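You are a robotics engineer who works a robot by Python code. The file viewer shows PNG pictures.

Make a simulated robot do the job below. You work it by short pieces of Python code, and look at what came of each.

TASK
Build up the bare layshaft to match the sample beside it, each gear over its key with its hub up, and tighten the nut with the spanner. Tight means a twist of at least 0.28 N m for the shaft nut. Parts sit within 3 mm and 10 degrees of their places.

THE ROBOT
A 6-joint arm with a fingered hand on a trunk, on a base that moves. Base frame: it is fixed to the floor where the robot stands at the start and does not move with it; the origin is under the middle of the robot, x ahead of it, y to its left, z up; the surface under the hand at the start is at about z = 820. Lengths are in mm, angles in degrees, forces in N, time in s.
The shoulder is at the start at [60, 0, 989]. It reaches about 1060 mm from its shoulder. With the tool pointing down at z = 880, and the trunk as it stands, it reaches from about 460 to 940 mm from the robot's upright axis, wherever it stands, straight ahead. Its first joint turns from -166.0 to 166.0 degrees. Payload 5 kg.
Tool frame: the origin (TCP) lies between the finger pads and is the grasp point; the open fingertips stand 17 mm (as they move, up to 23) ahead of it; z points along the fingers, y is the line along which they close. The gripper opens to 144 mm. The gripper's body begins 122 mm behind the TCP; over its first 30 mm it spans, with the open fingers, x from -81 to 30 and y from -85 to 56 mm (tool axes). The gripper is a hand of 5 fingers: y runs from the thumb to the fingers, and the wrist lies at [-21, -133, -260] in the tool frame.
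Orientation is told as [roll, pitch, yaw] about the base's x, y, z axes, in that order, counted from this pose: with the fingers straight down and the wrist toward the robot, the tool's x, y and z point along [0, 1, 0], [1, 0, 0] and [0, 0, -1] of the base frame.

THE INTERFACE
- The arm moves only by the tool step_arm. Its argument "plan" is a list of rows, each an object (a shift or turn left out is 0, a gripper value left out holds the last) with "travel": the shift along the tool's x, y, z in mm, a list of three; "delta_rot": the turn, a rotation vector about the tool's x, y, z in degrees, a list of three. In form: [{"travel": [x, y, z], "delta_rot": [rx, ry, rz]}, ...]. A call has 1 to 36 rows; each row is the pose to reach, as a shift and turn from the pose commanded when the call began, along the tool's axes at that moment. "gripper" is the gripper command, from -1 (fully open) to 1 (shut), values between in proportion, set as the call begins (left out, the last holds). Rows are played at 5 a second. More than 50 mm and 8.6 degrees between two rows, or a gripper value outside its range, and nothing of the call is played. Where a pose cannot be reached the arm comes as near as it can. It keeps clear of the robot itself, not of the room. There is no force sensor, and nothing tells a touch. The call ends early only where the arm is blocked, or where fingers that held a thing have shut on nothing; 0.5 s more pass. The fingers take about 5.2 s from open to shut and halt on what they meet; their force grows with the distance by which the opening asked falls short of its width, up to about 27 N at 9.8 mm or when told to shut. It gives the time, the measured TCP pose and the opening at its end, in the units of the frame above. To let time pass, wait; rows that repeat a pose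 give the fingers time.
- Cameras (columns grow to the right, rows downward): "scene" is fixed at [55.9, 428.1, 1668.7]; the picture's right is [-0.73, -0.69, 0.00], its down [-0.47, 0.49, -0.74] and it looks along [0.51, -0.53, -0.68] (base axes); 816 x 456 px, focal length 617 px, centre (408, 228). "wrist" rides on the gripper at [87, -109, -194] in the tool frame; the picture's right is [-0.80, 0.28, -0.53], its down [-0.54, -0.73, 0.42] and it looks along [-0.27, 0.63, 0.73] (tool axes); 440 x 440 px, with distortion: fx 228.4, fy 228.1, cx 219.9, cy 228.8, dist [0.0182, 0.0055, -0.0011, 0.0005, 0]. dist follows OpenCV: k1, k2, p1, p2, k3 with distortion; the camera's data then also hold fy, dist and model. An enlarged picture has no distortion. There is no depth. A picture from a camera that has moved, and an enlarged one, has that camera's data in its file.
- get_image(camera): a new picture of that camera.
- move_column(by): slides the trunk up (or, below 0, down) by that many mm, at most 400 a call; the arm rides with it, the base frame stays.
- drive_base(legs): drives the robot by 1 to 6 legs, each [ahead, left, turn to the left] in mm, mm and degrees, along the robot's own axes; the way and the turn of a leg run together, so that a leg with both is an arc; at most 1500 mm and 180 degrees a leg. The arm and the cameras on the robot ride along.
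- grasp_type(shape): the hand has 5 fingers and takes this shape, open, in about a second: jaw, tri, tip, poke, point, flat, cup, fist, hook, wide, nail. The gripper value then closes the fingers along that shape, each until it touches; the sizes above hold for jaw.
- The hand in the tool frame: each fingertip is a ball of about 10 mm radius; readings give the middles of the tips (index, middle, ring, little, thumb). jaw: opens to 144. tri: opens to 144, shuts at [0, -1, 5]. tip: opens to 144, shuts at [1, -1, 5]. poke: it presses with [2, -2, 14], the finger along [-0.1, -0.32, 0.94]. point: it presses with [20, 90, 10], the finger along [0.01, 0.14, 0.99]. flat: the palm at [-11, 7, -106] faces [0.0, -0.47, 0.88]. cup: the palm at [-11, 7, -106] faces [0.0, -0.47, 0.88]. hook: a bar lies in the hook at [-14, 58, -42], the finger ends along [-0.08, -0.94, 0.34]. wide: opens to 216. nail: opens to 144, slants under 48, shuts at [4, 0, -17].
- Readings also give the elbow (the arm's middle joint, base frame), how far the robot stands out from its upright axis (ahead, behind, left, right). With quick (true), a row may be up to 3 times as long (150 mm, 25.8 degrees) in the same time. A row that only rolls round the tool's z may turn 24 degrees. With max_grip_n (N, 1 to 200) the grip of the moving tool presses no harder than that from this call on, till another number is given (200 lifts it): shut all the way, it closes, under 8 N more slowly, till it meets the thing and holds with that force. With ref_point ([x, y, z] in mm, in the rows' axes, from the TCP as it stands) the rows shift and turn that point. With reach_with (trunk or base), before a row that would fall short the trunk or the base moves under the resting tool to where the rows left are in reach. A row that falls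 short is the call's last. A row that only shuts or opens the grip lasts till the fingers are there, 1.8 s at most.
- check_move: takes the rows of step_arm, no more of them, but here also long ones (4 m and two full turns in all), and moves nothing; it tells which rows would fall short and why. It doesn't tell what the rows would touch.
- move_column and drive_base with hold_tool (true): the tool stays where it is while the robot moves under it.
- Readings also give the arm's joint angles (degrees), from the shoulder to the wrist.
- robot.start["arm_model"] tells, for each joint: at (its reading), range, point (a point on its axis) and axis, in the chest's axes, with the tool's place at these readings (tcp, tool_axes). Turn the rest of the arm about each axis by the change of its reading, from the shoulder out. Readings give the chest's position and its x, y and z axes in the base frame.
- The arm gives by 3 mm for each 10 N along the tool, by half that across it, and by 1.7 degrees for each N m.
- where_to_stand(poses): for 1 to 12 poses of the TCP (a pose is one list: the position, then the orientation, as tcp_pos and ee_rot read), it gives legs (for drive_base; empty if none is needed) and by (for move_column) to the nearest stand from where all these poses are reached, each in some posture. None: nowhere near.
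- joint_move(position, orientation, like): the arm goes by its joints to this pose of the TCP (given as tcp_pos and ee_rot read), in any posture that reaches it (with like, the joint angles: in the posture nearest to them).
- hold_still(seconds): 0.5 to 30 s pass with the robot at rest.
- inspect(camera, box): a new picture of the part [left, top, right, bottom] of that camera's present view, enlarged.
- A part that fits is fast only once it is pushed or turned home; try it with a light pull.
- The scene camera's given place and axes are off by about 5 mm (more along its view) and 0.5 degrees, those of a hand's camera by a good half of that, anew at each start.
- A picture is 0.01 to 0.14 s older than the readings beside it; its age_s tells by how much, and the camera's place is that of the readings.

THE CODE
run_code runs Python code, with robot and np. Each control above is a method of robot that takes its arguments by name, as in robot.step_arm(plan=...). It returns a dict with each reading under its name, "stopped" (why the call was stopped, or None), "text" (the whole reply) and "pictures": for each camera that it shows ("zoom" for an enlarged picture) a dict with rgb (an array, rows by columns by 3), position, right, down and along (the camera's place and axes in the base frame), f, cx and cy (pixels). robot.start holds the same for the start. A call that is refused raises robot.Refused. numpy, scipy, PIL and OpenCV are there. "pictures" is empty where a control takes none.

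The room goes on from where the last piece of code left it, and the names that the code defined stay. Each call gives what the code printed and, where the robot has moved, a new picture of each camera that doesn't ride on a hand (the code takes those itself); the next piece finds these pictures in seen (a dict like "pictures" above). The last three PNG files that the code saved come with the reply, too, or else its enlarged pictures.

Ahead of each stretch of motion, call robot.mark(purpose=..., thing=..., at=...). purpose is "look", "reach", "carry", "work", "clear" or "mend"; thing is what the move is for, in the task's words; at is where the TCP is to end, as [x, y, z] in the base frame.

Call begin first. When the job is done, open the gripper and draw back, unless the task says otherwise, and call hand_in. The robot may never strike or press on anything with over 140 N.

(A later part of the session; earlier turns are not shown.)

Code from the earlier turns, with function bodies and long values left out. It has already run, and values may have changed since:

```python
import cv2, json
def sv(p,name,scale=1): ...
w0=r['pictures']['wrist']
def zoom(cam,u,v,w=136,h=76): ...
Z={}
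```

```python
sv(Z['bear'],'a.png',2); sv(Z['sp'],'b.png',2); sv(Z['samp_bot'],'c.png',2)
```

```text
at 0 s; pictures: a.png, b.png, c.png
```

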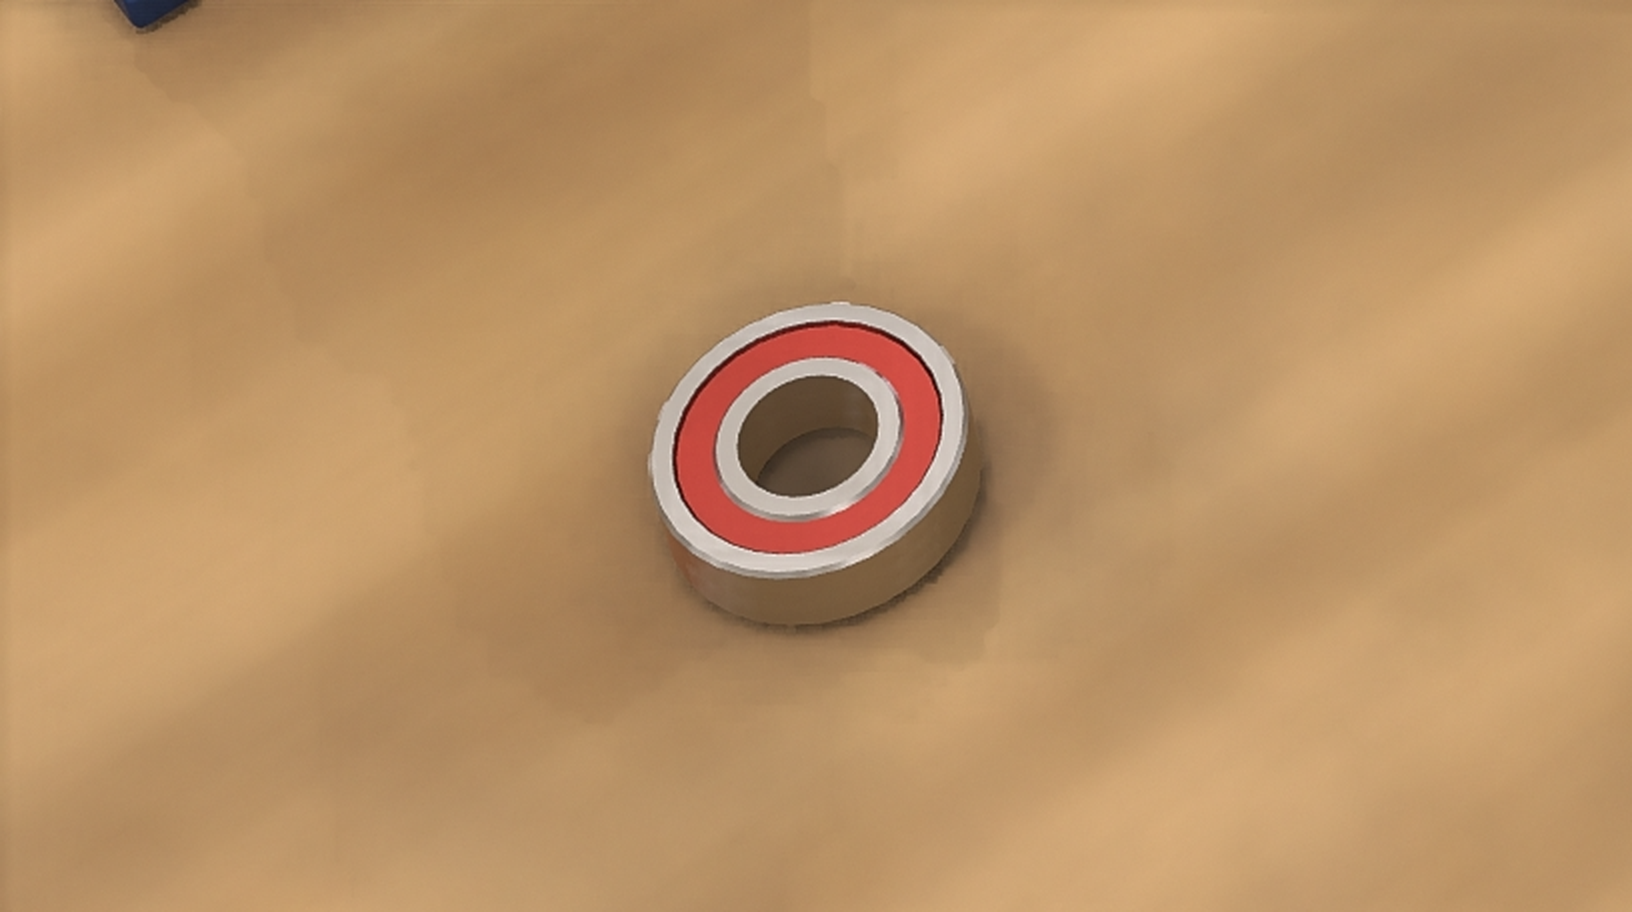

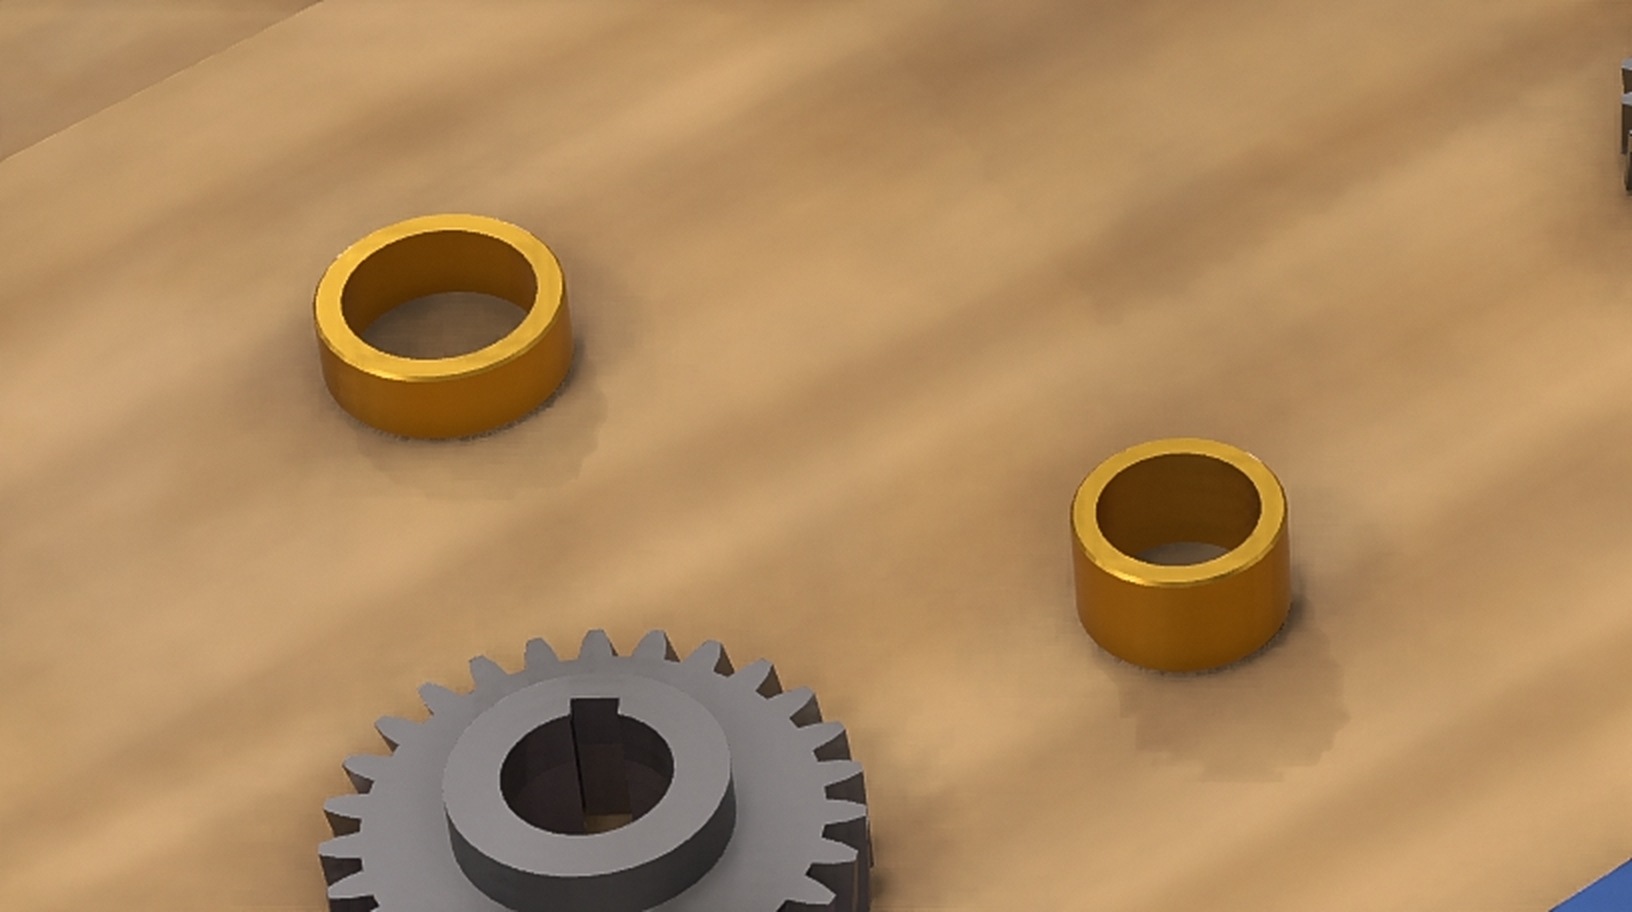

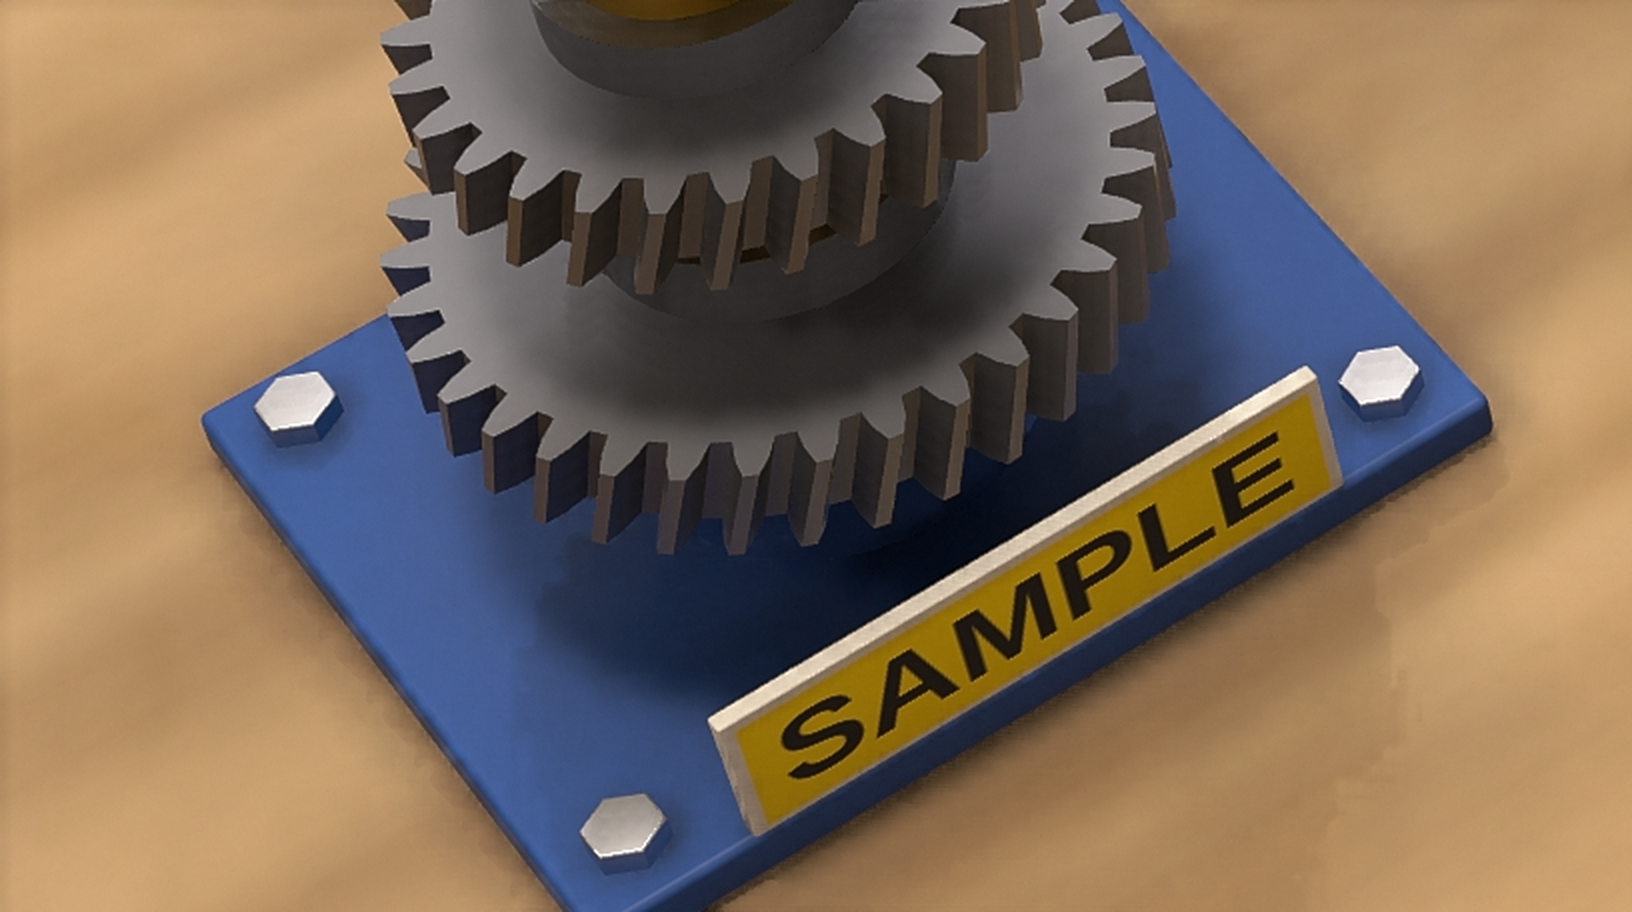

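```python
from scipy.spatial.transform import Rotation as Rot
from scipy.optimize import least_squares
from scipy import ndimage as ndi
np.set_printoptions(precision=2,suppress=True,linewidth=160)
def camR(p): 
    M=np.array([p['right'],p['down'],p['along']],float).T
    U,_,Vt=np.linalg.svd(M); return U@Vt
def ray(p,uv):
    uv=np.atleast_2d(np.asarray(uv,float))
    d=np.c_[(uv[:,0]-p['cx'])/p['f'],(uv[:,1]-p['cy'])/p.get('fy',p['f']),np.ones(len(uv))]
    return d@camR(p).T
def bp(p,uv,z):
    d=ray(p,uv); o=np.asarray(p['position'],float)
    return np.squeeze(o+d*((z-o[2])/d[:,2:3]))
def proj(p,X):
    X=np.atleast_2d(np.asarray(X,float)); c=(X-np.asarray(p['position'],float))@camR(p)
    x=c[:,0]/c[:,2]; y=c[:,1]/c[:,2]
    if p.get('dist') is not None:
        k1,k2,p1,p2,k3=p['dist']; r2=x*x+y*y; k=1+k1*r2+k2*r2**2+k3*r2**3
        x,y=x*k+2*p1*x*y+p2*(r2+2*x*x), y*k+p1*(r2+2*y*y)+2*p2*x*y
    return np.squeeze(np.c_[p['cx']+p['f']*x,p['cy']+p.get('fy',p['f'])*y])
P={}
for k,zk,uv,h in [('big','big',(820,378),26),('mid','mid',(647,497),26),('small','small',(830,374),28),('sp1','sp',(439,295),13),('sp2','sp',(1178,509),20),('bear','bear',(808,436),12),('wash','wash',(820,418),15),('nut','nut',(824,428),10),('ring','span',(440,725),10),('open','span',(1180,135),8),('shaft','shaft_bot',(818,433),6),('sample','samp_bot',(845,405),6)]:
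    P[k]=bp(Z[zk],np.array(uv)/2,820+h); print(k,P[k],proj(w0,P[k])*2)
W0={}
for k in ['mid','small','sp1','sp2','bear','wash','nut','ring','open','shaft','sample']:
    u,v=proj(w0,P[k]); W0[k]=zoom('wrist',u,v,74,74)
print({k:v for k,v in W0['mid'].items() if k!='rgb'},W0['mid']['rgb'].shape)
def mosaic(ims,n=3):
    ims=[np.asarray(i['rgb'] if isinstance(i,dict) else i) for i in ims]
    while len(ims)%n: ims.append(np.zeros_like(ims[0]))
    return np.vstack([np.hstack(ims[i:i+n]) for i in range(0,len(ims),n)])
sv(mosaic(list(W0.values()),4),'a.png')
```

```text
big [ 718.46 -313.18  846.  ] [497.76 623.65]
mid [746.97 -35.74 846.  ] [356.96 520.66]
small [436.32 -70.91 848.  ] [267.14 779.35]
sp1 [864.15 -99.29 833.  ] [413.5  485.57]
sp2 [ 728.79 -144.55  840.  ] [411.45 568.  ]
bear [597.61 216.19 832.  ] [108.53 519.97]
wash [563.46  49.4  835.  ] [229.41 614.28]
nut [ 726.52 -618.97  830.  ] [623.85 697.46]
ring [ 518.8  -259.51  830.  ] [427.4  754.42]
open [ 516.11 -460.44  828.  ] [540.78 810.4 ]
shaft [ 570.85 -125.3   826.  ] [354.99 670.23]
sample [779.96 162.5  826.  ] [242.29 435.99]
Traceback (most recent call last):
  File "code6", line 28, in <module>
    u,v=proj(w0,P[k]); W0[k]=zoom('wrist',u,v,74,74)
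                             ~~~~^^^^^^^^^^^^^^^^^^^
  File "code2", line 3, in zoom
    r=robot.inspect(camera=cam,box=[u-w/2,v-h/2,u+w/2,v+h/2]); return r['pictures']['zoom']
Refused: 442.20161394712636 is not a number from 0 to 440
at 0 s; pictures: 022_zoom.png, 023_zoom.png, 024_zoom.png
```

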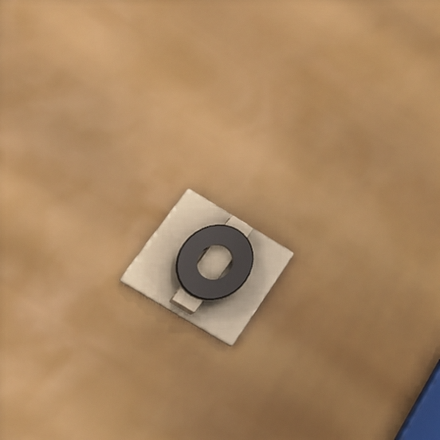

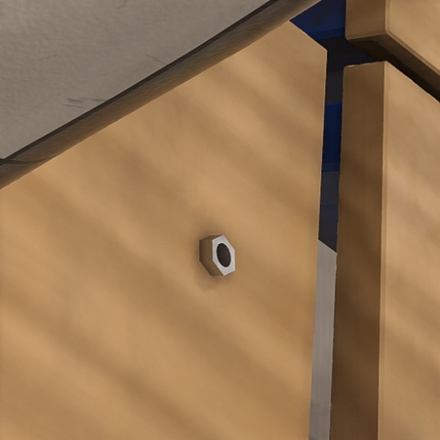

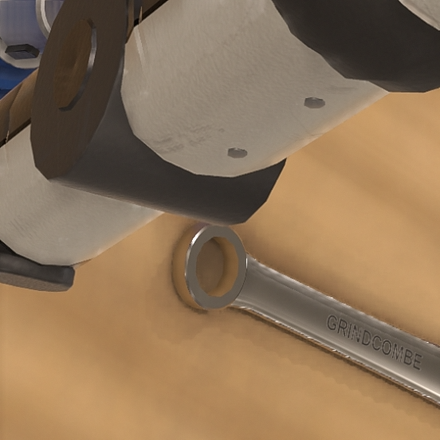

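```python
def zoom(cam,u,v,w=None,h=None):
    W,H=(816,456) if cam=='scene' else (440,440)
    if w is None: w=136 if cam=='scene' else 74
    if h is None: h=w*H/W
    u=float(np.clip(u,w/2+.01,W-w/2-.01)); v=float(np.clip(v,h/2+.01,H-h/2-.01))
    r=robot.inspect(camera=cam,box=[u-w/2,v-h/2,u+w/2,v+h/2]); p=r['pictures']['zoom']; p['cam']=cam; return p
for k in ['mid','small','sp1','sp2','bear','wash','nut','ring','open','shaft','sample']:
    u,v=proj(w0,P[k]); W0[k]=zoom('wrist',u,v+5)
print({k:v for k,v in W0['mid'].items() if k!='rgb'},W0['mid']['rgb'].shape)
def mosaic(ims,n=3):
    ims=[np.asarray(i['rgb'] if isinstance(i,dict) else i) for i in ims]
    while len(ims)%n: ims.append(np.zeros_like(ims[0]))
    return np.vstack([np.hstack(ims[i:i+n]) for i in range(0,len(ims),n)])
sv(mosaic(list(W0.values()),4),'a.png')
r=robot.get_image(camera='wrist'); print(r.keys(), r['text'])
```

```text
{'position': array([ 430.5,   97.1, 1439.4]), 'right': array([ 0.28, -0.8 ,  0.53]), 'down': array([-0.73, -0.54, -0.42]), 'along': array([ 0.63, -0.27, -0.73]), 'f': 1357.8, 'cx': 465.6, 'cy': 2.8, 'age_s': 0.113, 'cam': 'wrist'} (440, 440, 3)
dict_keys(['stopped', 'text', 'taken', 'pictures']) taken
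at 0 s; pictures: a.png
```

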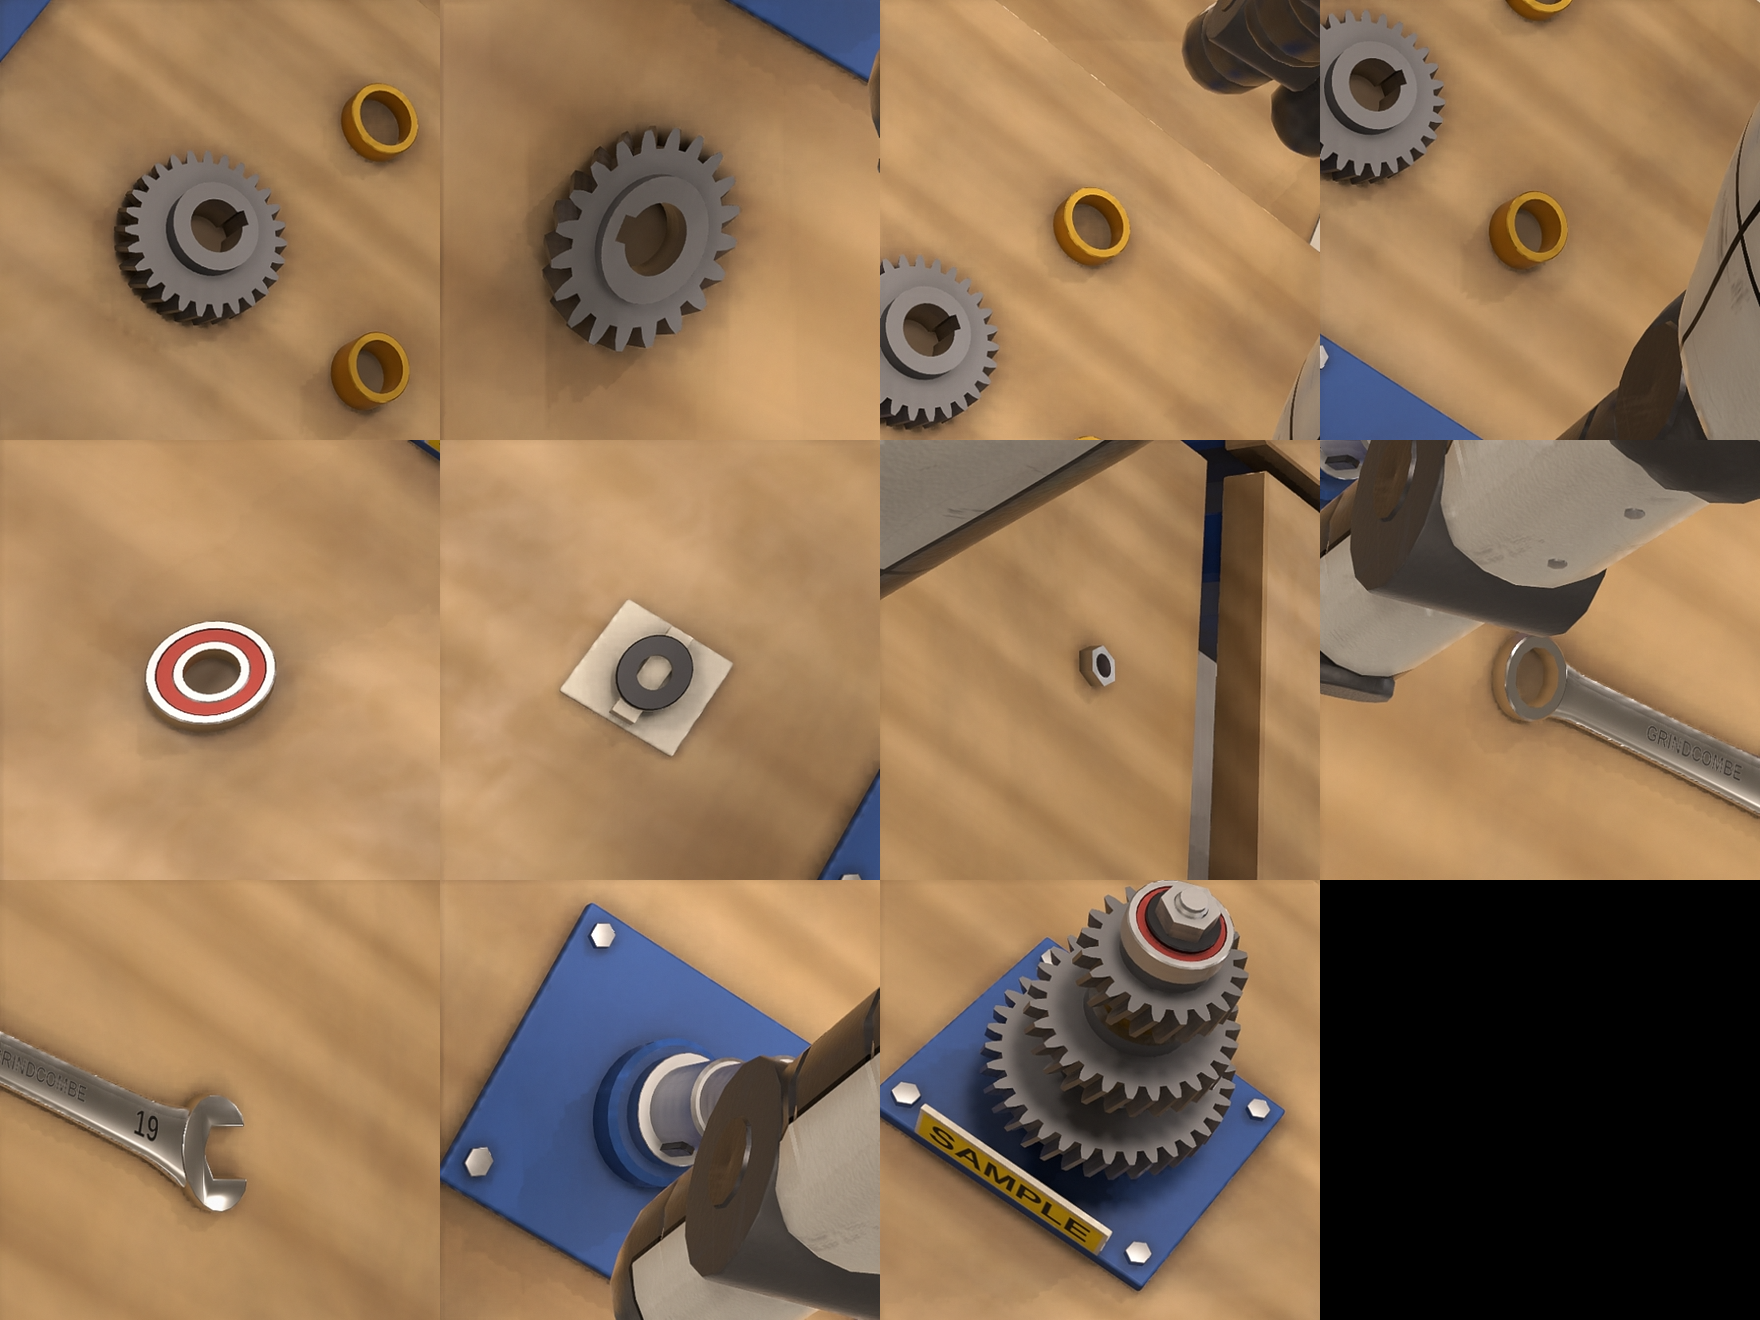

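```python
def tri(obs):
    A=np.zeros((3,3)); b=np.zeros(3)
    for p,uv in obs:
        d=ray(p,uv)[0]; d/=np.linalg.norm(d); M=np.eye(3)-np.outer(d,d); A+=M; b+=M@np.asarray(p['position'])
    X=np.linalg.solve(A,b)
    e=[]
    for p,uv in obs:
        d=ray(p,uv)[0]; d/=np.linalg.norm(d); v=X-p['position']; e.append(v-d*(v@d))
    return X,np.array(e)
pairs={'mid':('mid',(647,497),'mid',(216,225)),'small':('small',(830,374),'small',(214,239)),'sp1':('sp',(439,295),'sp1',(217,222)),'sp2':('sp',(1178,509),'sp2',(217,226)),'bear':('bear',(808,436),'bear',(211,231)),'wash':('wash',(820,418),'wash',(215,232)),'nut':('nut',(824,428),'nut',(223,224)),'ring':('span',(440,725),'ring',(216,238)),
'b1':('shaft_bot',(305,427),'shaft',(163,55)),'b2':('shaft_bot',(741,814),'shaft',(39,282)),'s1':('samp_bot',(623,824),'sample',(25,212)),'s2':('samp_bot',(1379,375),'sample',(258,372)),'stop':('samp_top',(677,121),'sample',(313,20))}
for k,(a,ua,b,ub) in pairs.items():
    X,e=tri([(Z[a],np.array(ua)/2),(W0[b],ub)]); print(k,X,e[0])
```

```text
mid [730.17 -33.69 858.03] [-5.46 -5.55 -1.46]
small [427.   -66.84 863.16] [-2.89 -4.35  1.31]
sp1 [843.98 -95.85 845.38] [-6.06 -5.77 -2.21]
sp2 [ 704.9  -134.02  863.8 ] [-4.72 -5.8   0.18]
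bear [588.56 212.83 835.54] [-5.32 -4.82 -2.22]
wash [552.59  48.68 844.68] [-4.7  -5.32 -0.45]
nut [ 684.11 -554.6   884.21] [-0.28 -1.4   1.53]
ring [ 500.95 -240.03  860.66] [-2.08 -3.94  2.08]
b1 [608.44 -64.34 849.05] [-4.45 -5.51  0.25]
b2 [512.47 -56.36 848.52] [-3.79 -5.15  0.88]
s1 [724.62 223.7  832.68] [-5.64 -4.32 -3.53]
s2 [712.14 105.31 836.12] [-5.77 -5.09 -2.65]
stop [ 771.74  159.16 1001.93] [-5.46 -3.38 -4.6 ]
at 0 s; pictures: none, as the robot has not moved
```

```python
def circ(c,r,n=None,ang=None):
    if ang is None: ang=np.linspace(0,2*np.pi,120,endpoint=False)
    c=np.asarray(c,float)
    if n is None: e1=np.array([1.,0,0]); e2=np.array([0,1.,0])
    else:
        n=np.asarray(n,float); n=n/np.linalg.norm(n); e1=np.array([1.,0,0])-n*n[0]; e1/=np.linalg.norm(e1); e2=np.cross(n,e1)
    return c+r*(np.cos(ang)[:,None]*e1+np.sin(ang)[:,None]*e2)
def samp(p,uv):
    if '_f' not in p: p['_f']=ndi.gaussian_filter(np.sqrt(np.asarray(p['rgb'],float)*255),(0.7,0.7,0))
    return np.stack([ndi.map_coordinates(p['_f'][...,c],[uv[...,1]-.5,uv[...,0]-.5],order=1,mode='nearest') for c in range(3)],-1)
def edges(p,uv,nr,w,pol=0,thr=3):
    s=np.arange(-w-.5,w+.51,.25)
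    pts=uv[:,None,:]+s[None,:,None]*nr[:,None,:]
    I=samp(p,pts); g=(I[:,4:]-I[:,:-4]); sc=s[2:-2]
    m=np.linalg.norm(g,axis=-1)/np.sqrt(3)
    if pol: m=m*(np.sign(g.sum(-1))==pol)
    i=m.argmax(1); ok=(m.max(1)>thr)&(i>0)&(i<len(sc)-1)
    off=np.zeros(len(uv))
    for j in range(len(uv)):
        a=max(0,i[j]-3); b=min(len(sc),i[j]+4); ww=np.clip(m[j,a:b]-.6*m[j,i[j]],0,None)
        off[j]=(ww*sc[a:b]).sum()/max(ww.sum(),1e-9)
    H,W=p['rgb'].shape[:2]; e=uv+off[:,None]*nr
    ok&=(e[:,0]>3)&(e[:,0]<W-3)&(e[:,1]>3)&(e[:,1]<H-3)
    return e,ok
def fitc(p,c,r,pol=0,ws=(6,3,2),arc=None,fixr=False,thr=3):
    """fit horizontal circle at height c[2]; pol=+1: brighter outside"""
    c=np.array(c,float)
    ang=np.linspace(0,2*np.pi,120,endpoint=False) if arc is None else np.radians(np.linspace(arc[0],arc[1],80))
    for w in ws:
        uv=proj(p,circ(c,r,ang=ang)); t=proj(p,circ(c,r,ang=ang+1e-3))-uv; t/=np.linalg.norm(t,axis=1)[:,None]
        nr=np.c_[t[:,1],-t[:,0]]; nr*=np.sign(((uv-proj(p,c))*nr).sum(1))[:,None]
        e,ok=edges(p,uv,nr,w,pol,thr); e=e[ok]; X=bp(p,e,c[2])
        mm=np.linalg.norm(c-p['position'])/p['f']
        f=lambda q: np.hypot(X[:,0]-q[0],X[:,1]-q[1])-(r if fixr else q[2])
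        s=least_squares(f,[c[0],c[1],r],loss='soft_l1',f_scale=mm*.5)
        s=least_squares(f,s.x,loss='cauchy',f_scale=mm*.4)
        c[:2]=s.x[:2]; r=r if fixr else s.x[2]
    inl=np.abs(s.fun)<mm*.8
    return dict(c=c,r=r,e=e[inl],n=int(inl.sum()),rms=float(np.sqrt(np.mean(s.fun[inl]**2))),p=p)
def draw(p,curves=(),pts=(),scale=2,col=(0,255,0)):
    im=cv2.resize(np.ascontiguousarray(p['rgb']).astype(np.uint8),None,fx=scale,fy=scale,interpolation=cv2.INTER_CUBIC)
    for X in curves:
        uv=np.atleast_2d(proj(p,X))*scale-.5
        cv2.polylines(im,[np.round(uv*16).astype(np.int32)],False,col,1,cv2.LINE_AA,4)
    for e in pts:
        for u in np.atleast_2d(e): cv2.circle(im,tuple(int(x) for x in np.round((u*scale-.5)*16)),20,(255,0,255),-1,cv2.LINE_AA,4)
    return im
FS={};FW={}
spec={'big':('big',16,1),'mid':('mid',13,1),'small':('small',10.5,1),'sp1':('sp',16,1),'sp2':('sp',13,1),'bear':('bear',9,1),'wash':('wash',14,1),'nut':('nut',6.3,1)}
for k,(zk,r0,pol) in spec.items():
    F=fitc(Z[zk],P[k],r0,pol,arc=(-130,50) if k=='wash' else None); FS[k]=F; print(k,F['c'],round(F['r'],2),F['n'],round(F['rms'],3))
    if k in pairs:
        c0=bp(W0[k],pairs[k][3],P[k][2]); F=fitc(W0[k],c0,r0,pol,ws=(4,2,2)); FW[k]=F; print('   w',F['c'],round(F['r'],2),F['n'],round(F['rms'],3))
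sv(mosaic([draw(F['p'],[circ(F['c'],F['r'])],[F['e']],1) for F in FS.values()],2),'a.png')
sv(mosaic([draw(F['p'],[circ(F['c'],F['r'])],[],1) for F in FW.values()],4),'b.png')
```

```text
big [ 718.41 -313.43  846.  ] 16.53 113 0.074
mid [746.93 -35.73 846.  ] 13.48 110 0.053
   w [730.04 -42.23 846.  ] 13.33 111 0.059
small [436.25 -70.79 848.  ] 10.4 107 0.043
   w [424.13 -76.74 848.  ] 10.33 106 0.043
sp1 [864.21 -99.42 833.  ] 16.55 120 0.066
   w [ 845.27 -105.57  833.  ] 16.34 120 0.056
sp2 [ 728.68 -144.57  840.  ] 13.45 120 0.055
   w [ 711.87 -150.22  840.  ] 13.31 120 0.043
bear [597.63 216.17 832.  ] 8.93 120 0.031
   w [583.6 207.9 832. ] 8.81 120 0.035
wash [562.98  49.69 835.  ] 14.12 80 0.04
   w [549.58  42.47 835.  ] 14.04 120 0.045
nut [ 726.43 -618.77  830.  ] 6.24 120 0.062
   w [ 708.68 -622.44  830.  ] 6.14 120 0.071
at 0 s; pictures: a.png, b.png
```

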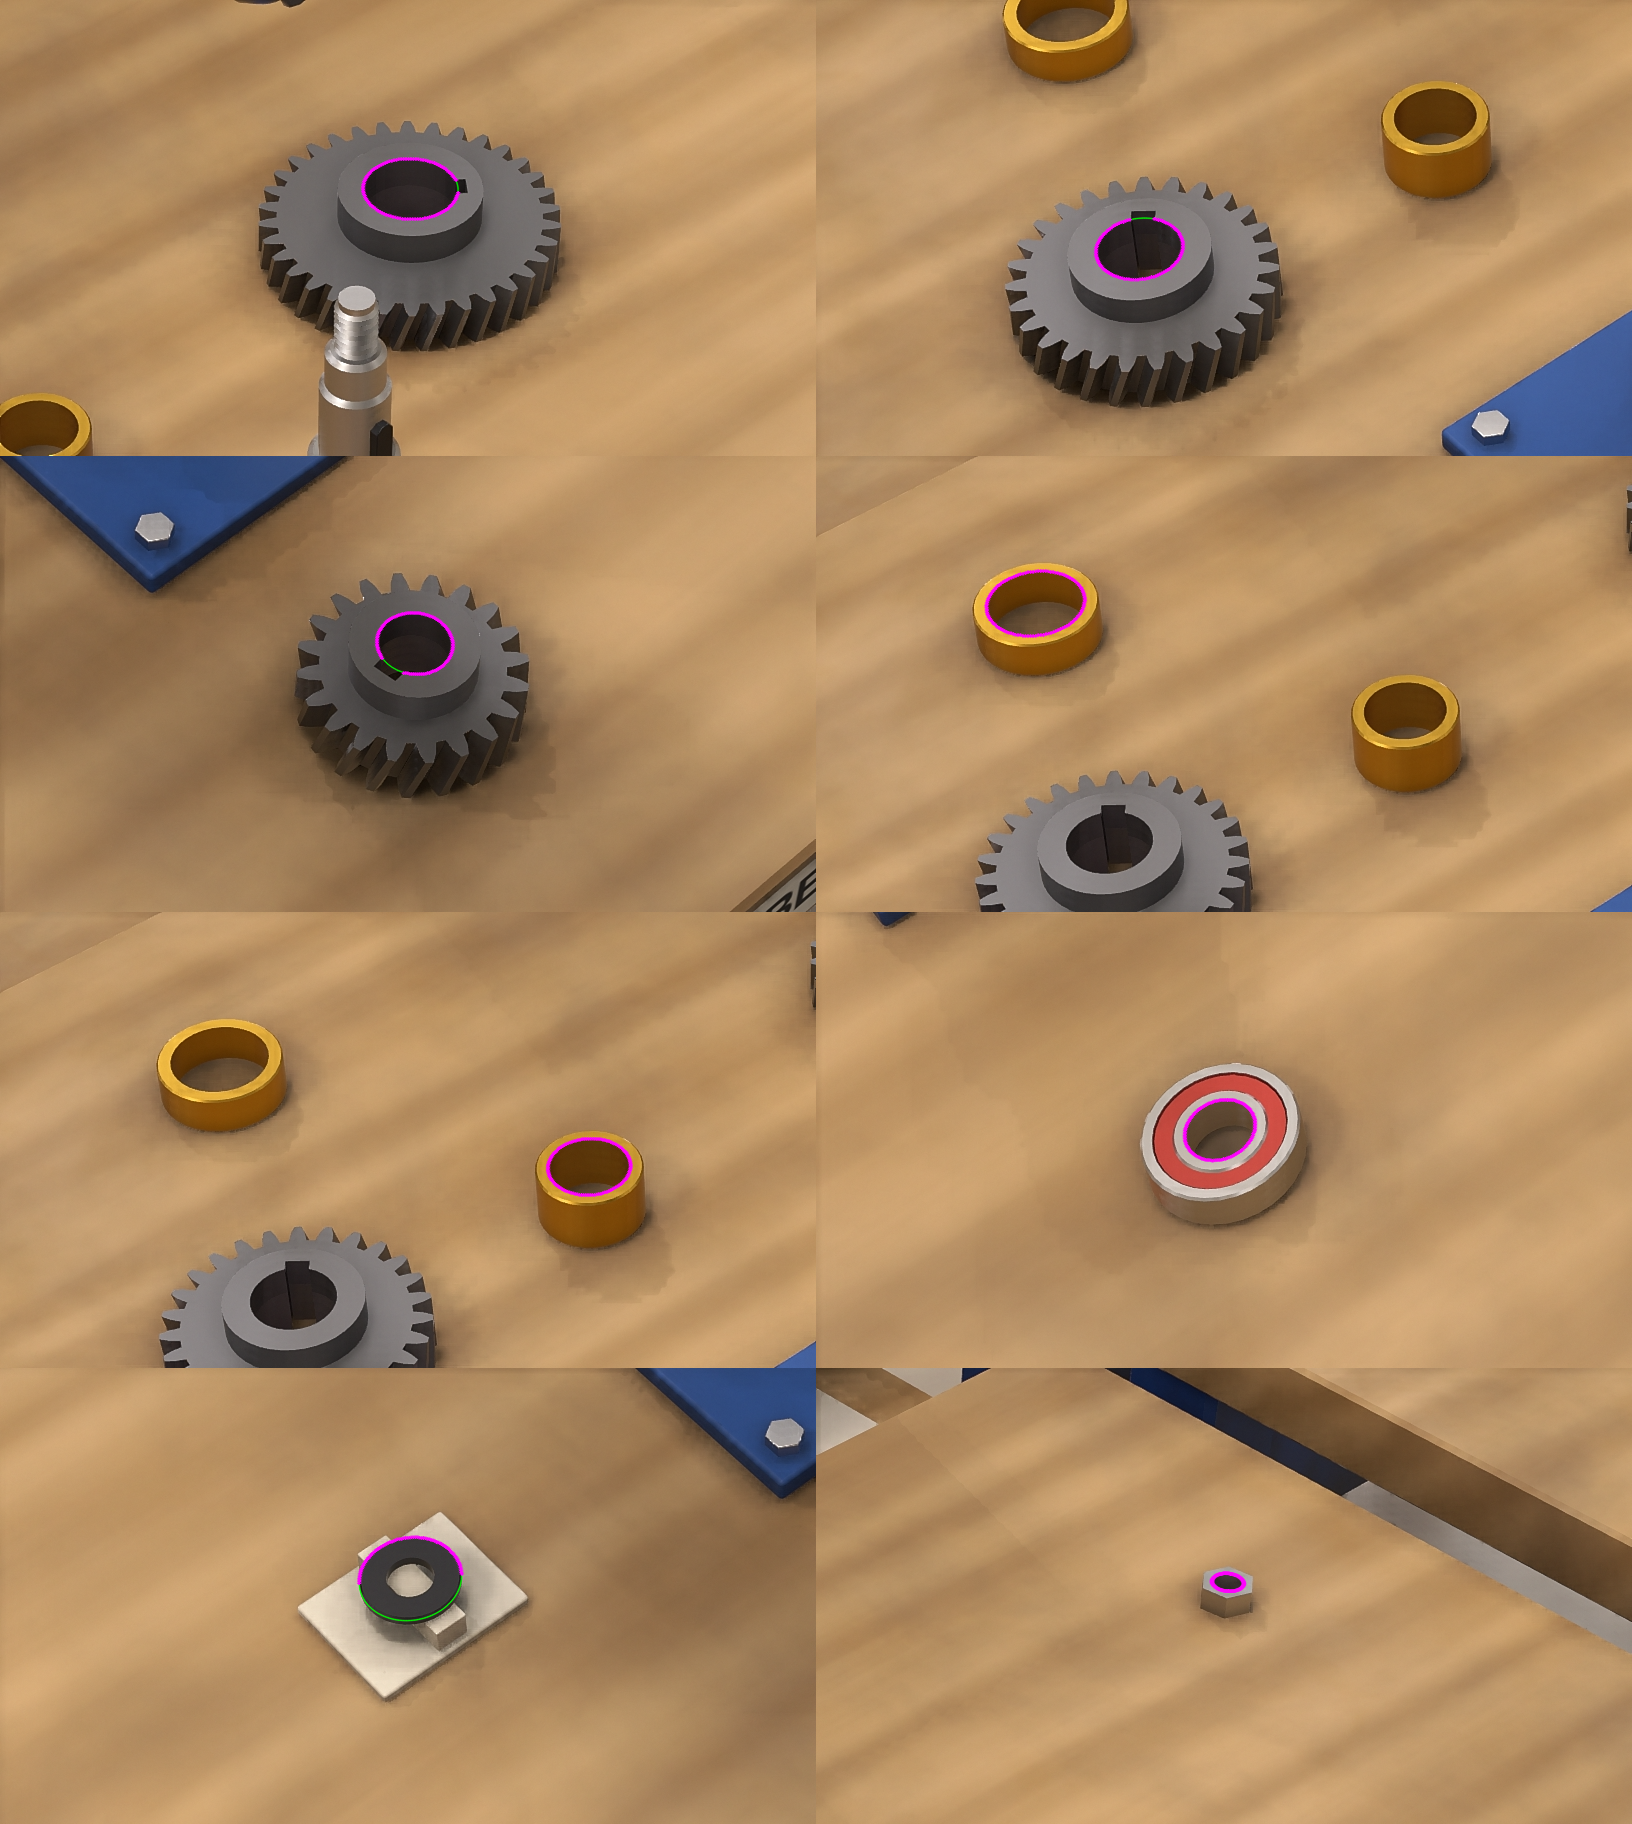

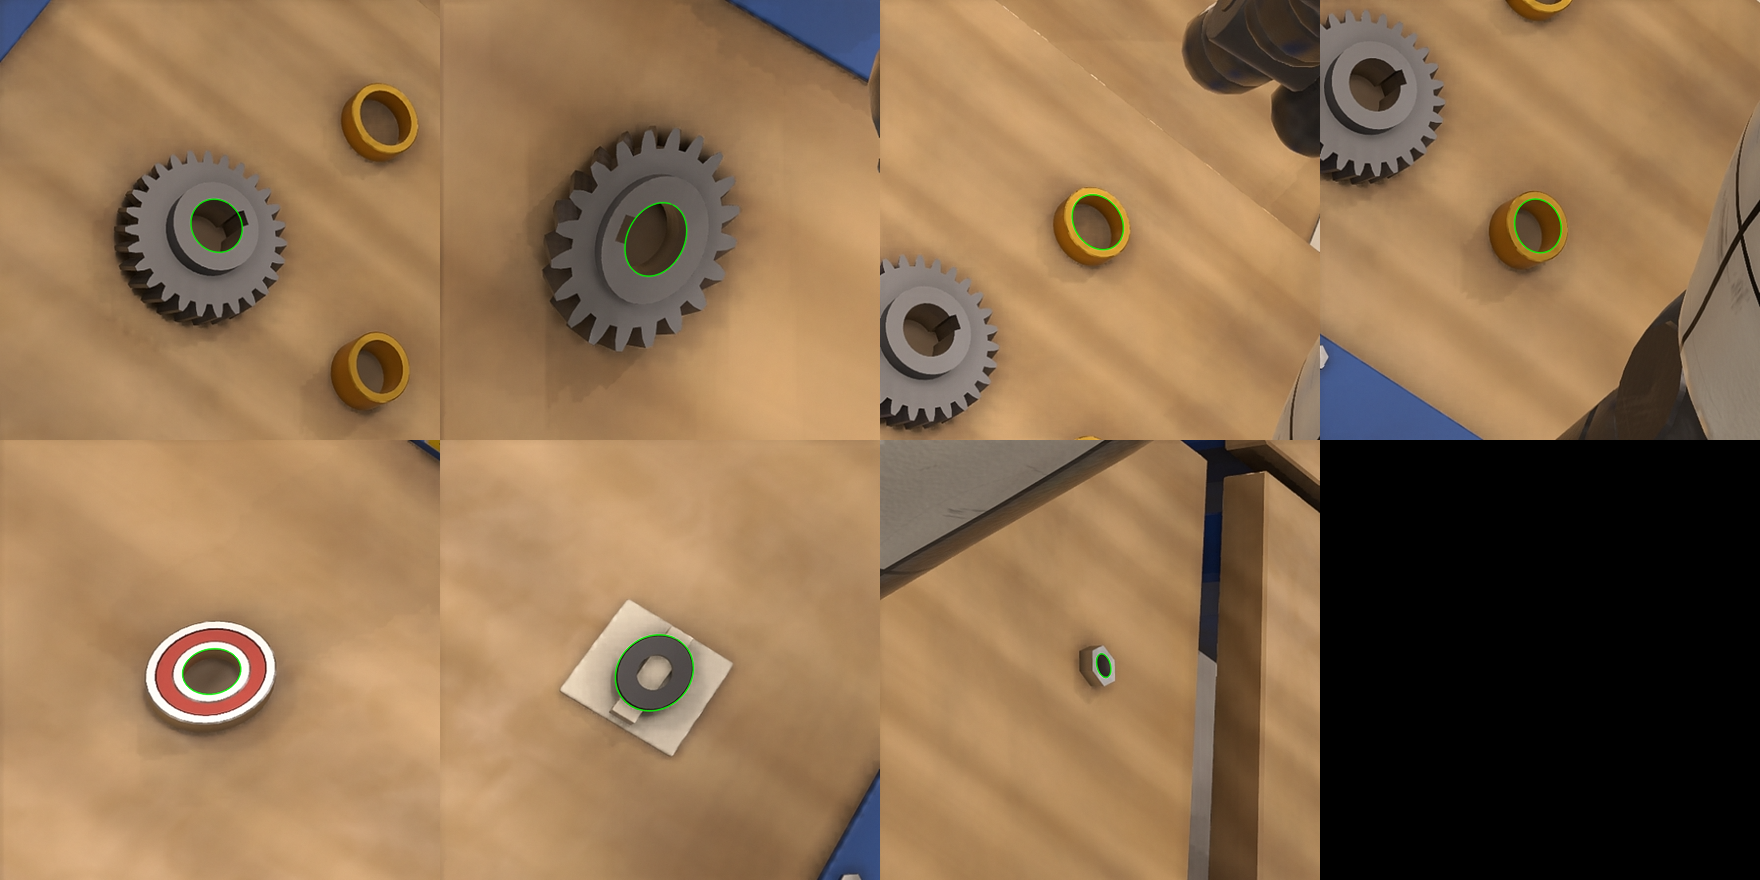

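```python
def on_cyl(p,uv,c,r):
    d=ray(p,uv)[0]; o=np.asarray(p['position'],float); q=o[:2]-np.asarray(c)[:2]
    a=d[:2]@d[:2]; b=2*q@d[:2]; cc=q@q-r*r; D=b*b-4*a*cc
    t=(-b-np.sqrt(max(D,0)))/(2*a); X=o+t*d
    return X, np.degrees(np.arctan2(X[1]-c[1],X[0]-c[0]))
def rad(p,uv,c,z=None):
    X=bp(p,np.array(uv)/2,c[2] if z is None else z); return round(float(np.hypot(*(X-c)[:2])),2), round(float(np.degrees(np.arctan2(X[1]-c[1],X[0]-c[0]))),1)
def ax_dist(p,uv,c):
    d=ray(p,np.array(uv)/2)[0]; o=np.asarray(p['position'],float); q=np.asarray(c)[:2]-o[:2]; e=d[:2]/np.linalg.norm(d[:2]); return e[0]*q[1]-e[1]*q[0]
for k,hubt,hubb,tl,tr,tt,tb,kw in [('big',(820,472),(820,525),(517,445),(1121,445),(823,631),(845,701),[(931,357),(936,385)]),('mid',(640,601),(645,645),(378,572),(927,533),(617,743),(657,813),[(630,422),(679,422)]),('small',(828,483),(826,528),(593,435),(1058,405),(860,614),(812,684),[(748,420),(791,449)])]:
    c=FS[k]['c'];p=Z[k]; rh=rad(p,hubt,c)[0]; ro=(abs(ax_dist(p,tl,c))+abs(ax_dist(p,tr,c)))/2
    print(k,'hub r',rh,'hub h',c[2]-on_cyl(p,np.array(hubb)/2,c,rh)[0][2],'ro',ro,'face top',c[2]-on_cyl(p,np.array(tt)/2,c,ro)[0][2],'bot',c[2]-on_cyl(p,np.array(tb)/2,c,ro)[0][2],'key',[rad(p,u,c) for u in kw])
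for k,zk,l,r_,b in [('sp1','sp',(314,305),(567,285),(440,438)),('sp2','sp',(1070,515),(1287,505),(1180,671)),('bear','bear',(650,470),(969,410),(800,625))]:
    c=FS[k]['c'];p=Z[zk]; ro=(abs(ax_dist(p,l,c))+abs(ax_dist(p,r_,c)))/2
    print(k,ro,c[2]-on_cyl(p,np.array(b)/2,c,ro)[0][2])
c=FS['nut']['c'];print('nut',[rad(Z['nut'],u,c) for u in [(822,461),(872,449),(874,416),(826,396),(776,408),(773,441)]], c[2]-on_cyl(Z['nut'],np.array((818,500))/2,c,11)[0][2])
# shaft
p=Z['shaft_bot']; X=bp(p,np.array((1426,458))/2,820); print('plate t',on_cyl(p,np.array((1426,432))/2,X,0.01)[0])
F=fitc(p,[570.85,-125.3,826],28,0,arc=(70,200)); print('boss bottom',F['c'],F['r'],F['n'])
cs=F['c']
for nm,zk,l,r_,fr in [('boss','shaft_bot',(632,390),(1008,385),[(820,497)]),('collar','shaft_bot',(679,300),(964,300),[(820,393),(820,446)]),('s1','shaft_top',(713,660),(935,660),[(824,716),(822,905)]),('s2','shaft_top',(735,420),(921,420),[(828,467),(826,693)]),('s3','shaft_top',(757,280),(903,280),[(830,315),(830,444)]),('s4','shaft_top',(769,215),(894,215),[(831,241),(831,298)]),('thr','shaft_top',(788,150),(878,150),[(833,138),(832,220)]),('tip','shaft_top',(797,95),(871,95),[(833,117),(833,128)])]:
    p=Z[zk]; a,b=ax_dist(p,l,cs),ax_dist(p,r_,cs); ro=(abs(a)+abs(b))/2
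    print(nm,round(a,2),round(b,2),round(ro,2),[round(on_cyl(p,np.array(u)/2,cs,ro)[0][2],1) for u in fr])
p=Z['shaft_top']
for r_,us in [(19.2,[(892,902),(920,886),(893,803),(922,790),(908,787)]),(16.2,[(883,689),(911,672),(884,590),(913,578),(899,573)]),(13.2,[(874,444),(903,427),(875,360),(905,348),(890,343)])]:
    print([(round(on_cyl(p,np.array(u)/2,cs,r_)[0][2],1),round(on_cyl(p,np.array(u)/2,cs,r_)[1],1)) for u in us])
print([bp(Z['shaft_bot'],np.array(u)/2,830) for u in [(305,427),(741,814),(1330,404)]])
hz=zoom('scene',370,85,300); sv(hz,'a.png',2)
```

```text
big hub r 25.42 hub h 11.992960282988633 ro 52.907951744248976 face top 12.071258148980974 bot 28.220026371522522 key [(20.08, -120.3), (20.04, -142.4)]
mid hub r 22.46 hub h 9.79370596483352 ro 42.487939106520855 face top 10.350122507767537 bot 26.36411098243559 key [(17.26, -30.9), (16.92, -57.0)]
small hub r 18.13 hub h 10.122971075064811 ro 31.709783591259878 face top 10.970143106106548 bot 27.038587774707707 key [(13.82, 77.0), (13.78, 108.3)]
sp1 21.1680126563611 13.65614021955139
sp2 17.661460560952975 19.620575917914948
bear 19.727640010764674 12.559520535515844
nut [(11.29, 125.1), (11.19, -175.5), (11.37, -113.8), (11.5, -55.4), (11.23, 3.9), (11.38, 65.7)] 9.481537898205943
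plate t [ 503.93 -189.29  825.87]
boss bottom [ 570.8  -125.61  826.  ] 28.463487513916633 80
boss -28.44 28.42 28.43 [np.float64(843.4)]
collar -21.17 21.44 21.3 [np.float64(858.3), np.float64(846.7)]
s1 -15.89 16.52 16.21 [np.float64(899.0), np.float64(858.8)]
s2 -12.54 13.8 13.17 [np.float64(946.0), np.float64(900.6)]
s3 -9.39 10.92 10.16 [np.float64(972.3), np.float64(947.6)]
s4 -7.73 9.53 8.63 [np.float64(984.8), np.float64(974.1)]
thr -5.13 7.2 6.16 [np.float64(1001.4), np.float64(986.4)]
tip -3.92 6.14 5.03 [np.float64(1004.2), np.float64(1002.2)]
[(np.float64(859.4), np.float64(166.5)), (np.float64(858.8), np.float64(-176.8)), (np.float64(880.7), np.float64(166.1)), (np.float64(879.5), np.float64(-176.8)), (np.float64(882.4), np.float64(174.3))]
[(np.float64(902.0), np.float64(166.0)), (np.float64(901.7), np.float64(-174.4)), (np.float64(922.2), np.float64(165.7)), (np.float64(920.8), np.float64(-174.2)), (np.float64(924.0), np.float64(175.1))]
[(np.float64(948.6), np.float64(165.4)), (np.float64(948.0), np.float64(-169.3)), (np.float64(964.8), np.float64(165.3)), (np.float64(963.1), np.float64(-168.6)), (np.float64(966.6), np.float64(176.7))]
[array([625.66, -70.  , 830.  ]), array([526.14, -61.51, 830.  ]), array([ 515.97, -180.6 ,  830.  ])]
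at 0 s; pictures: a.png
```

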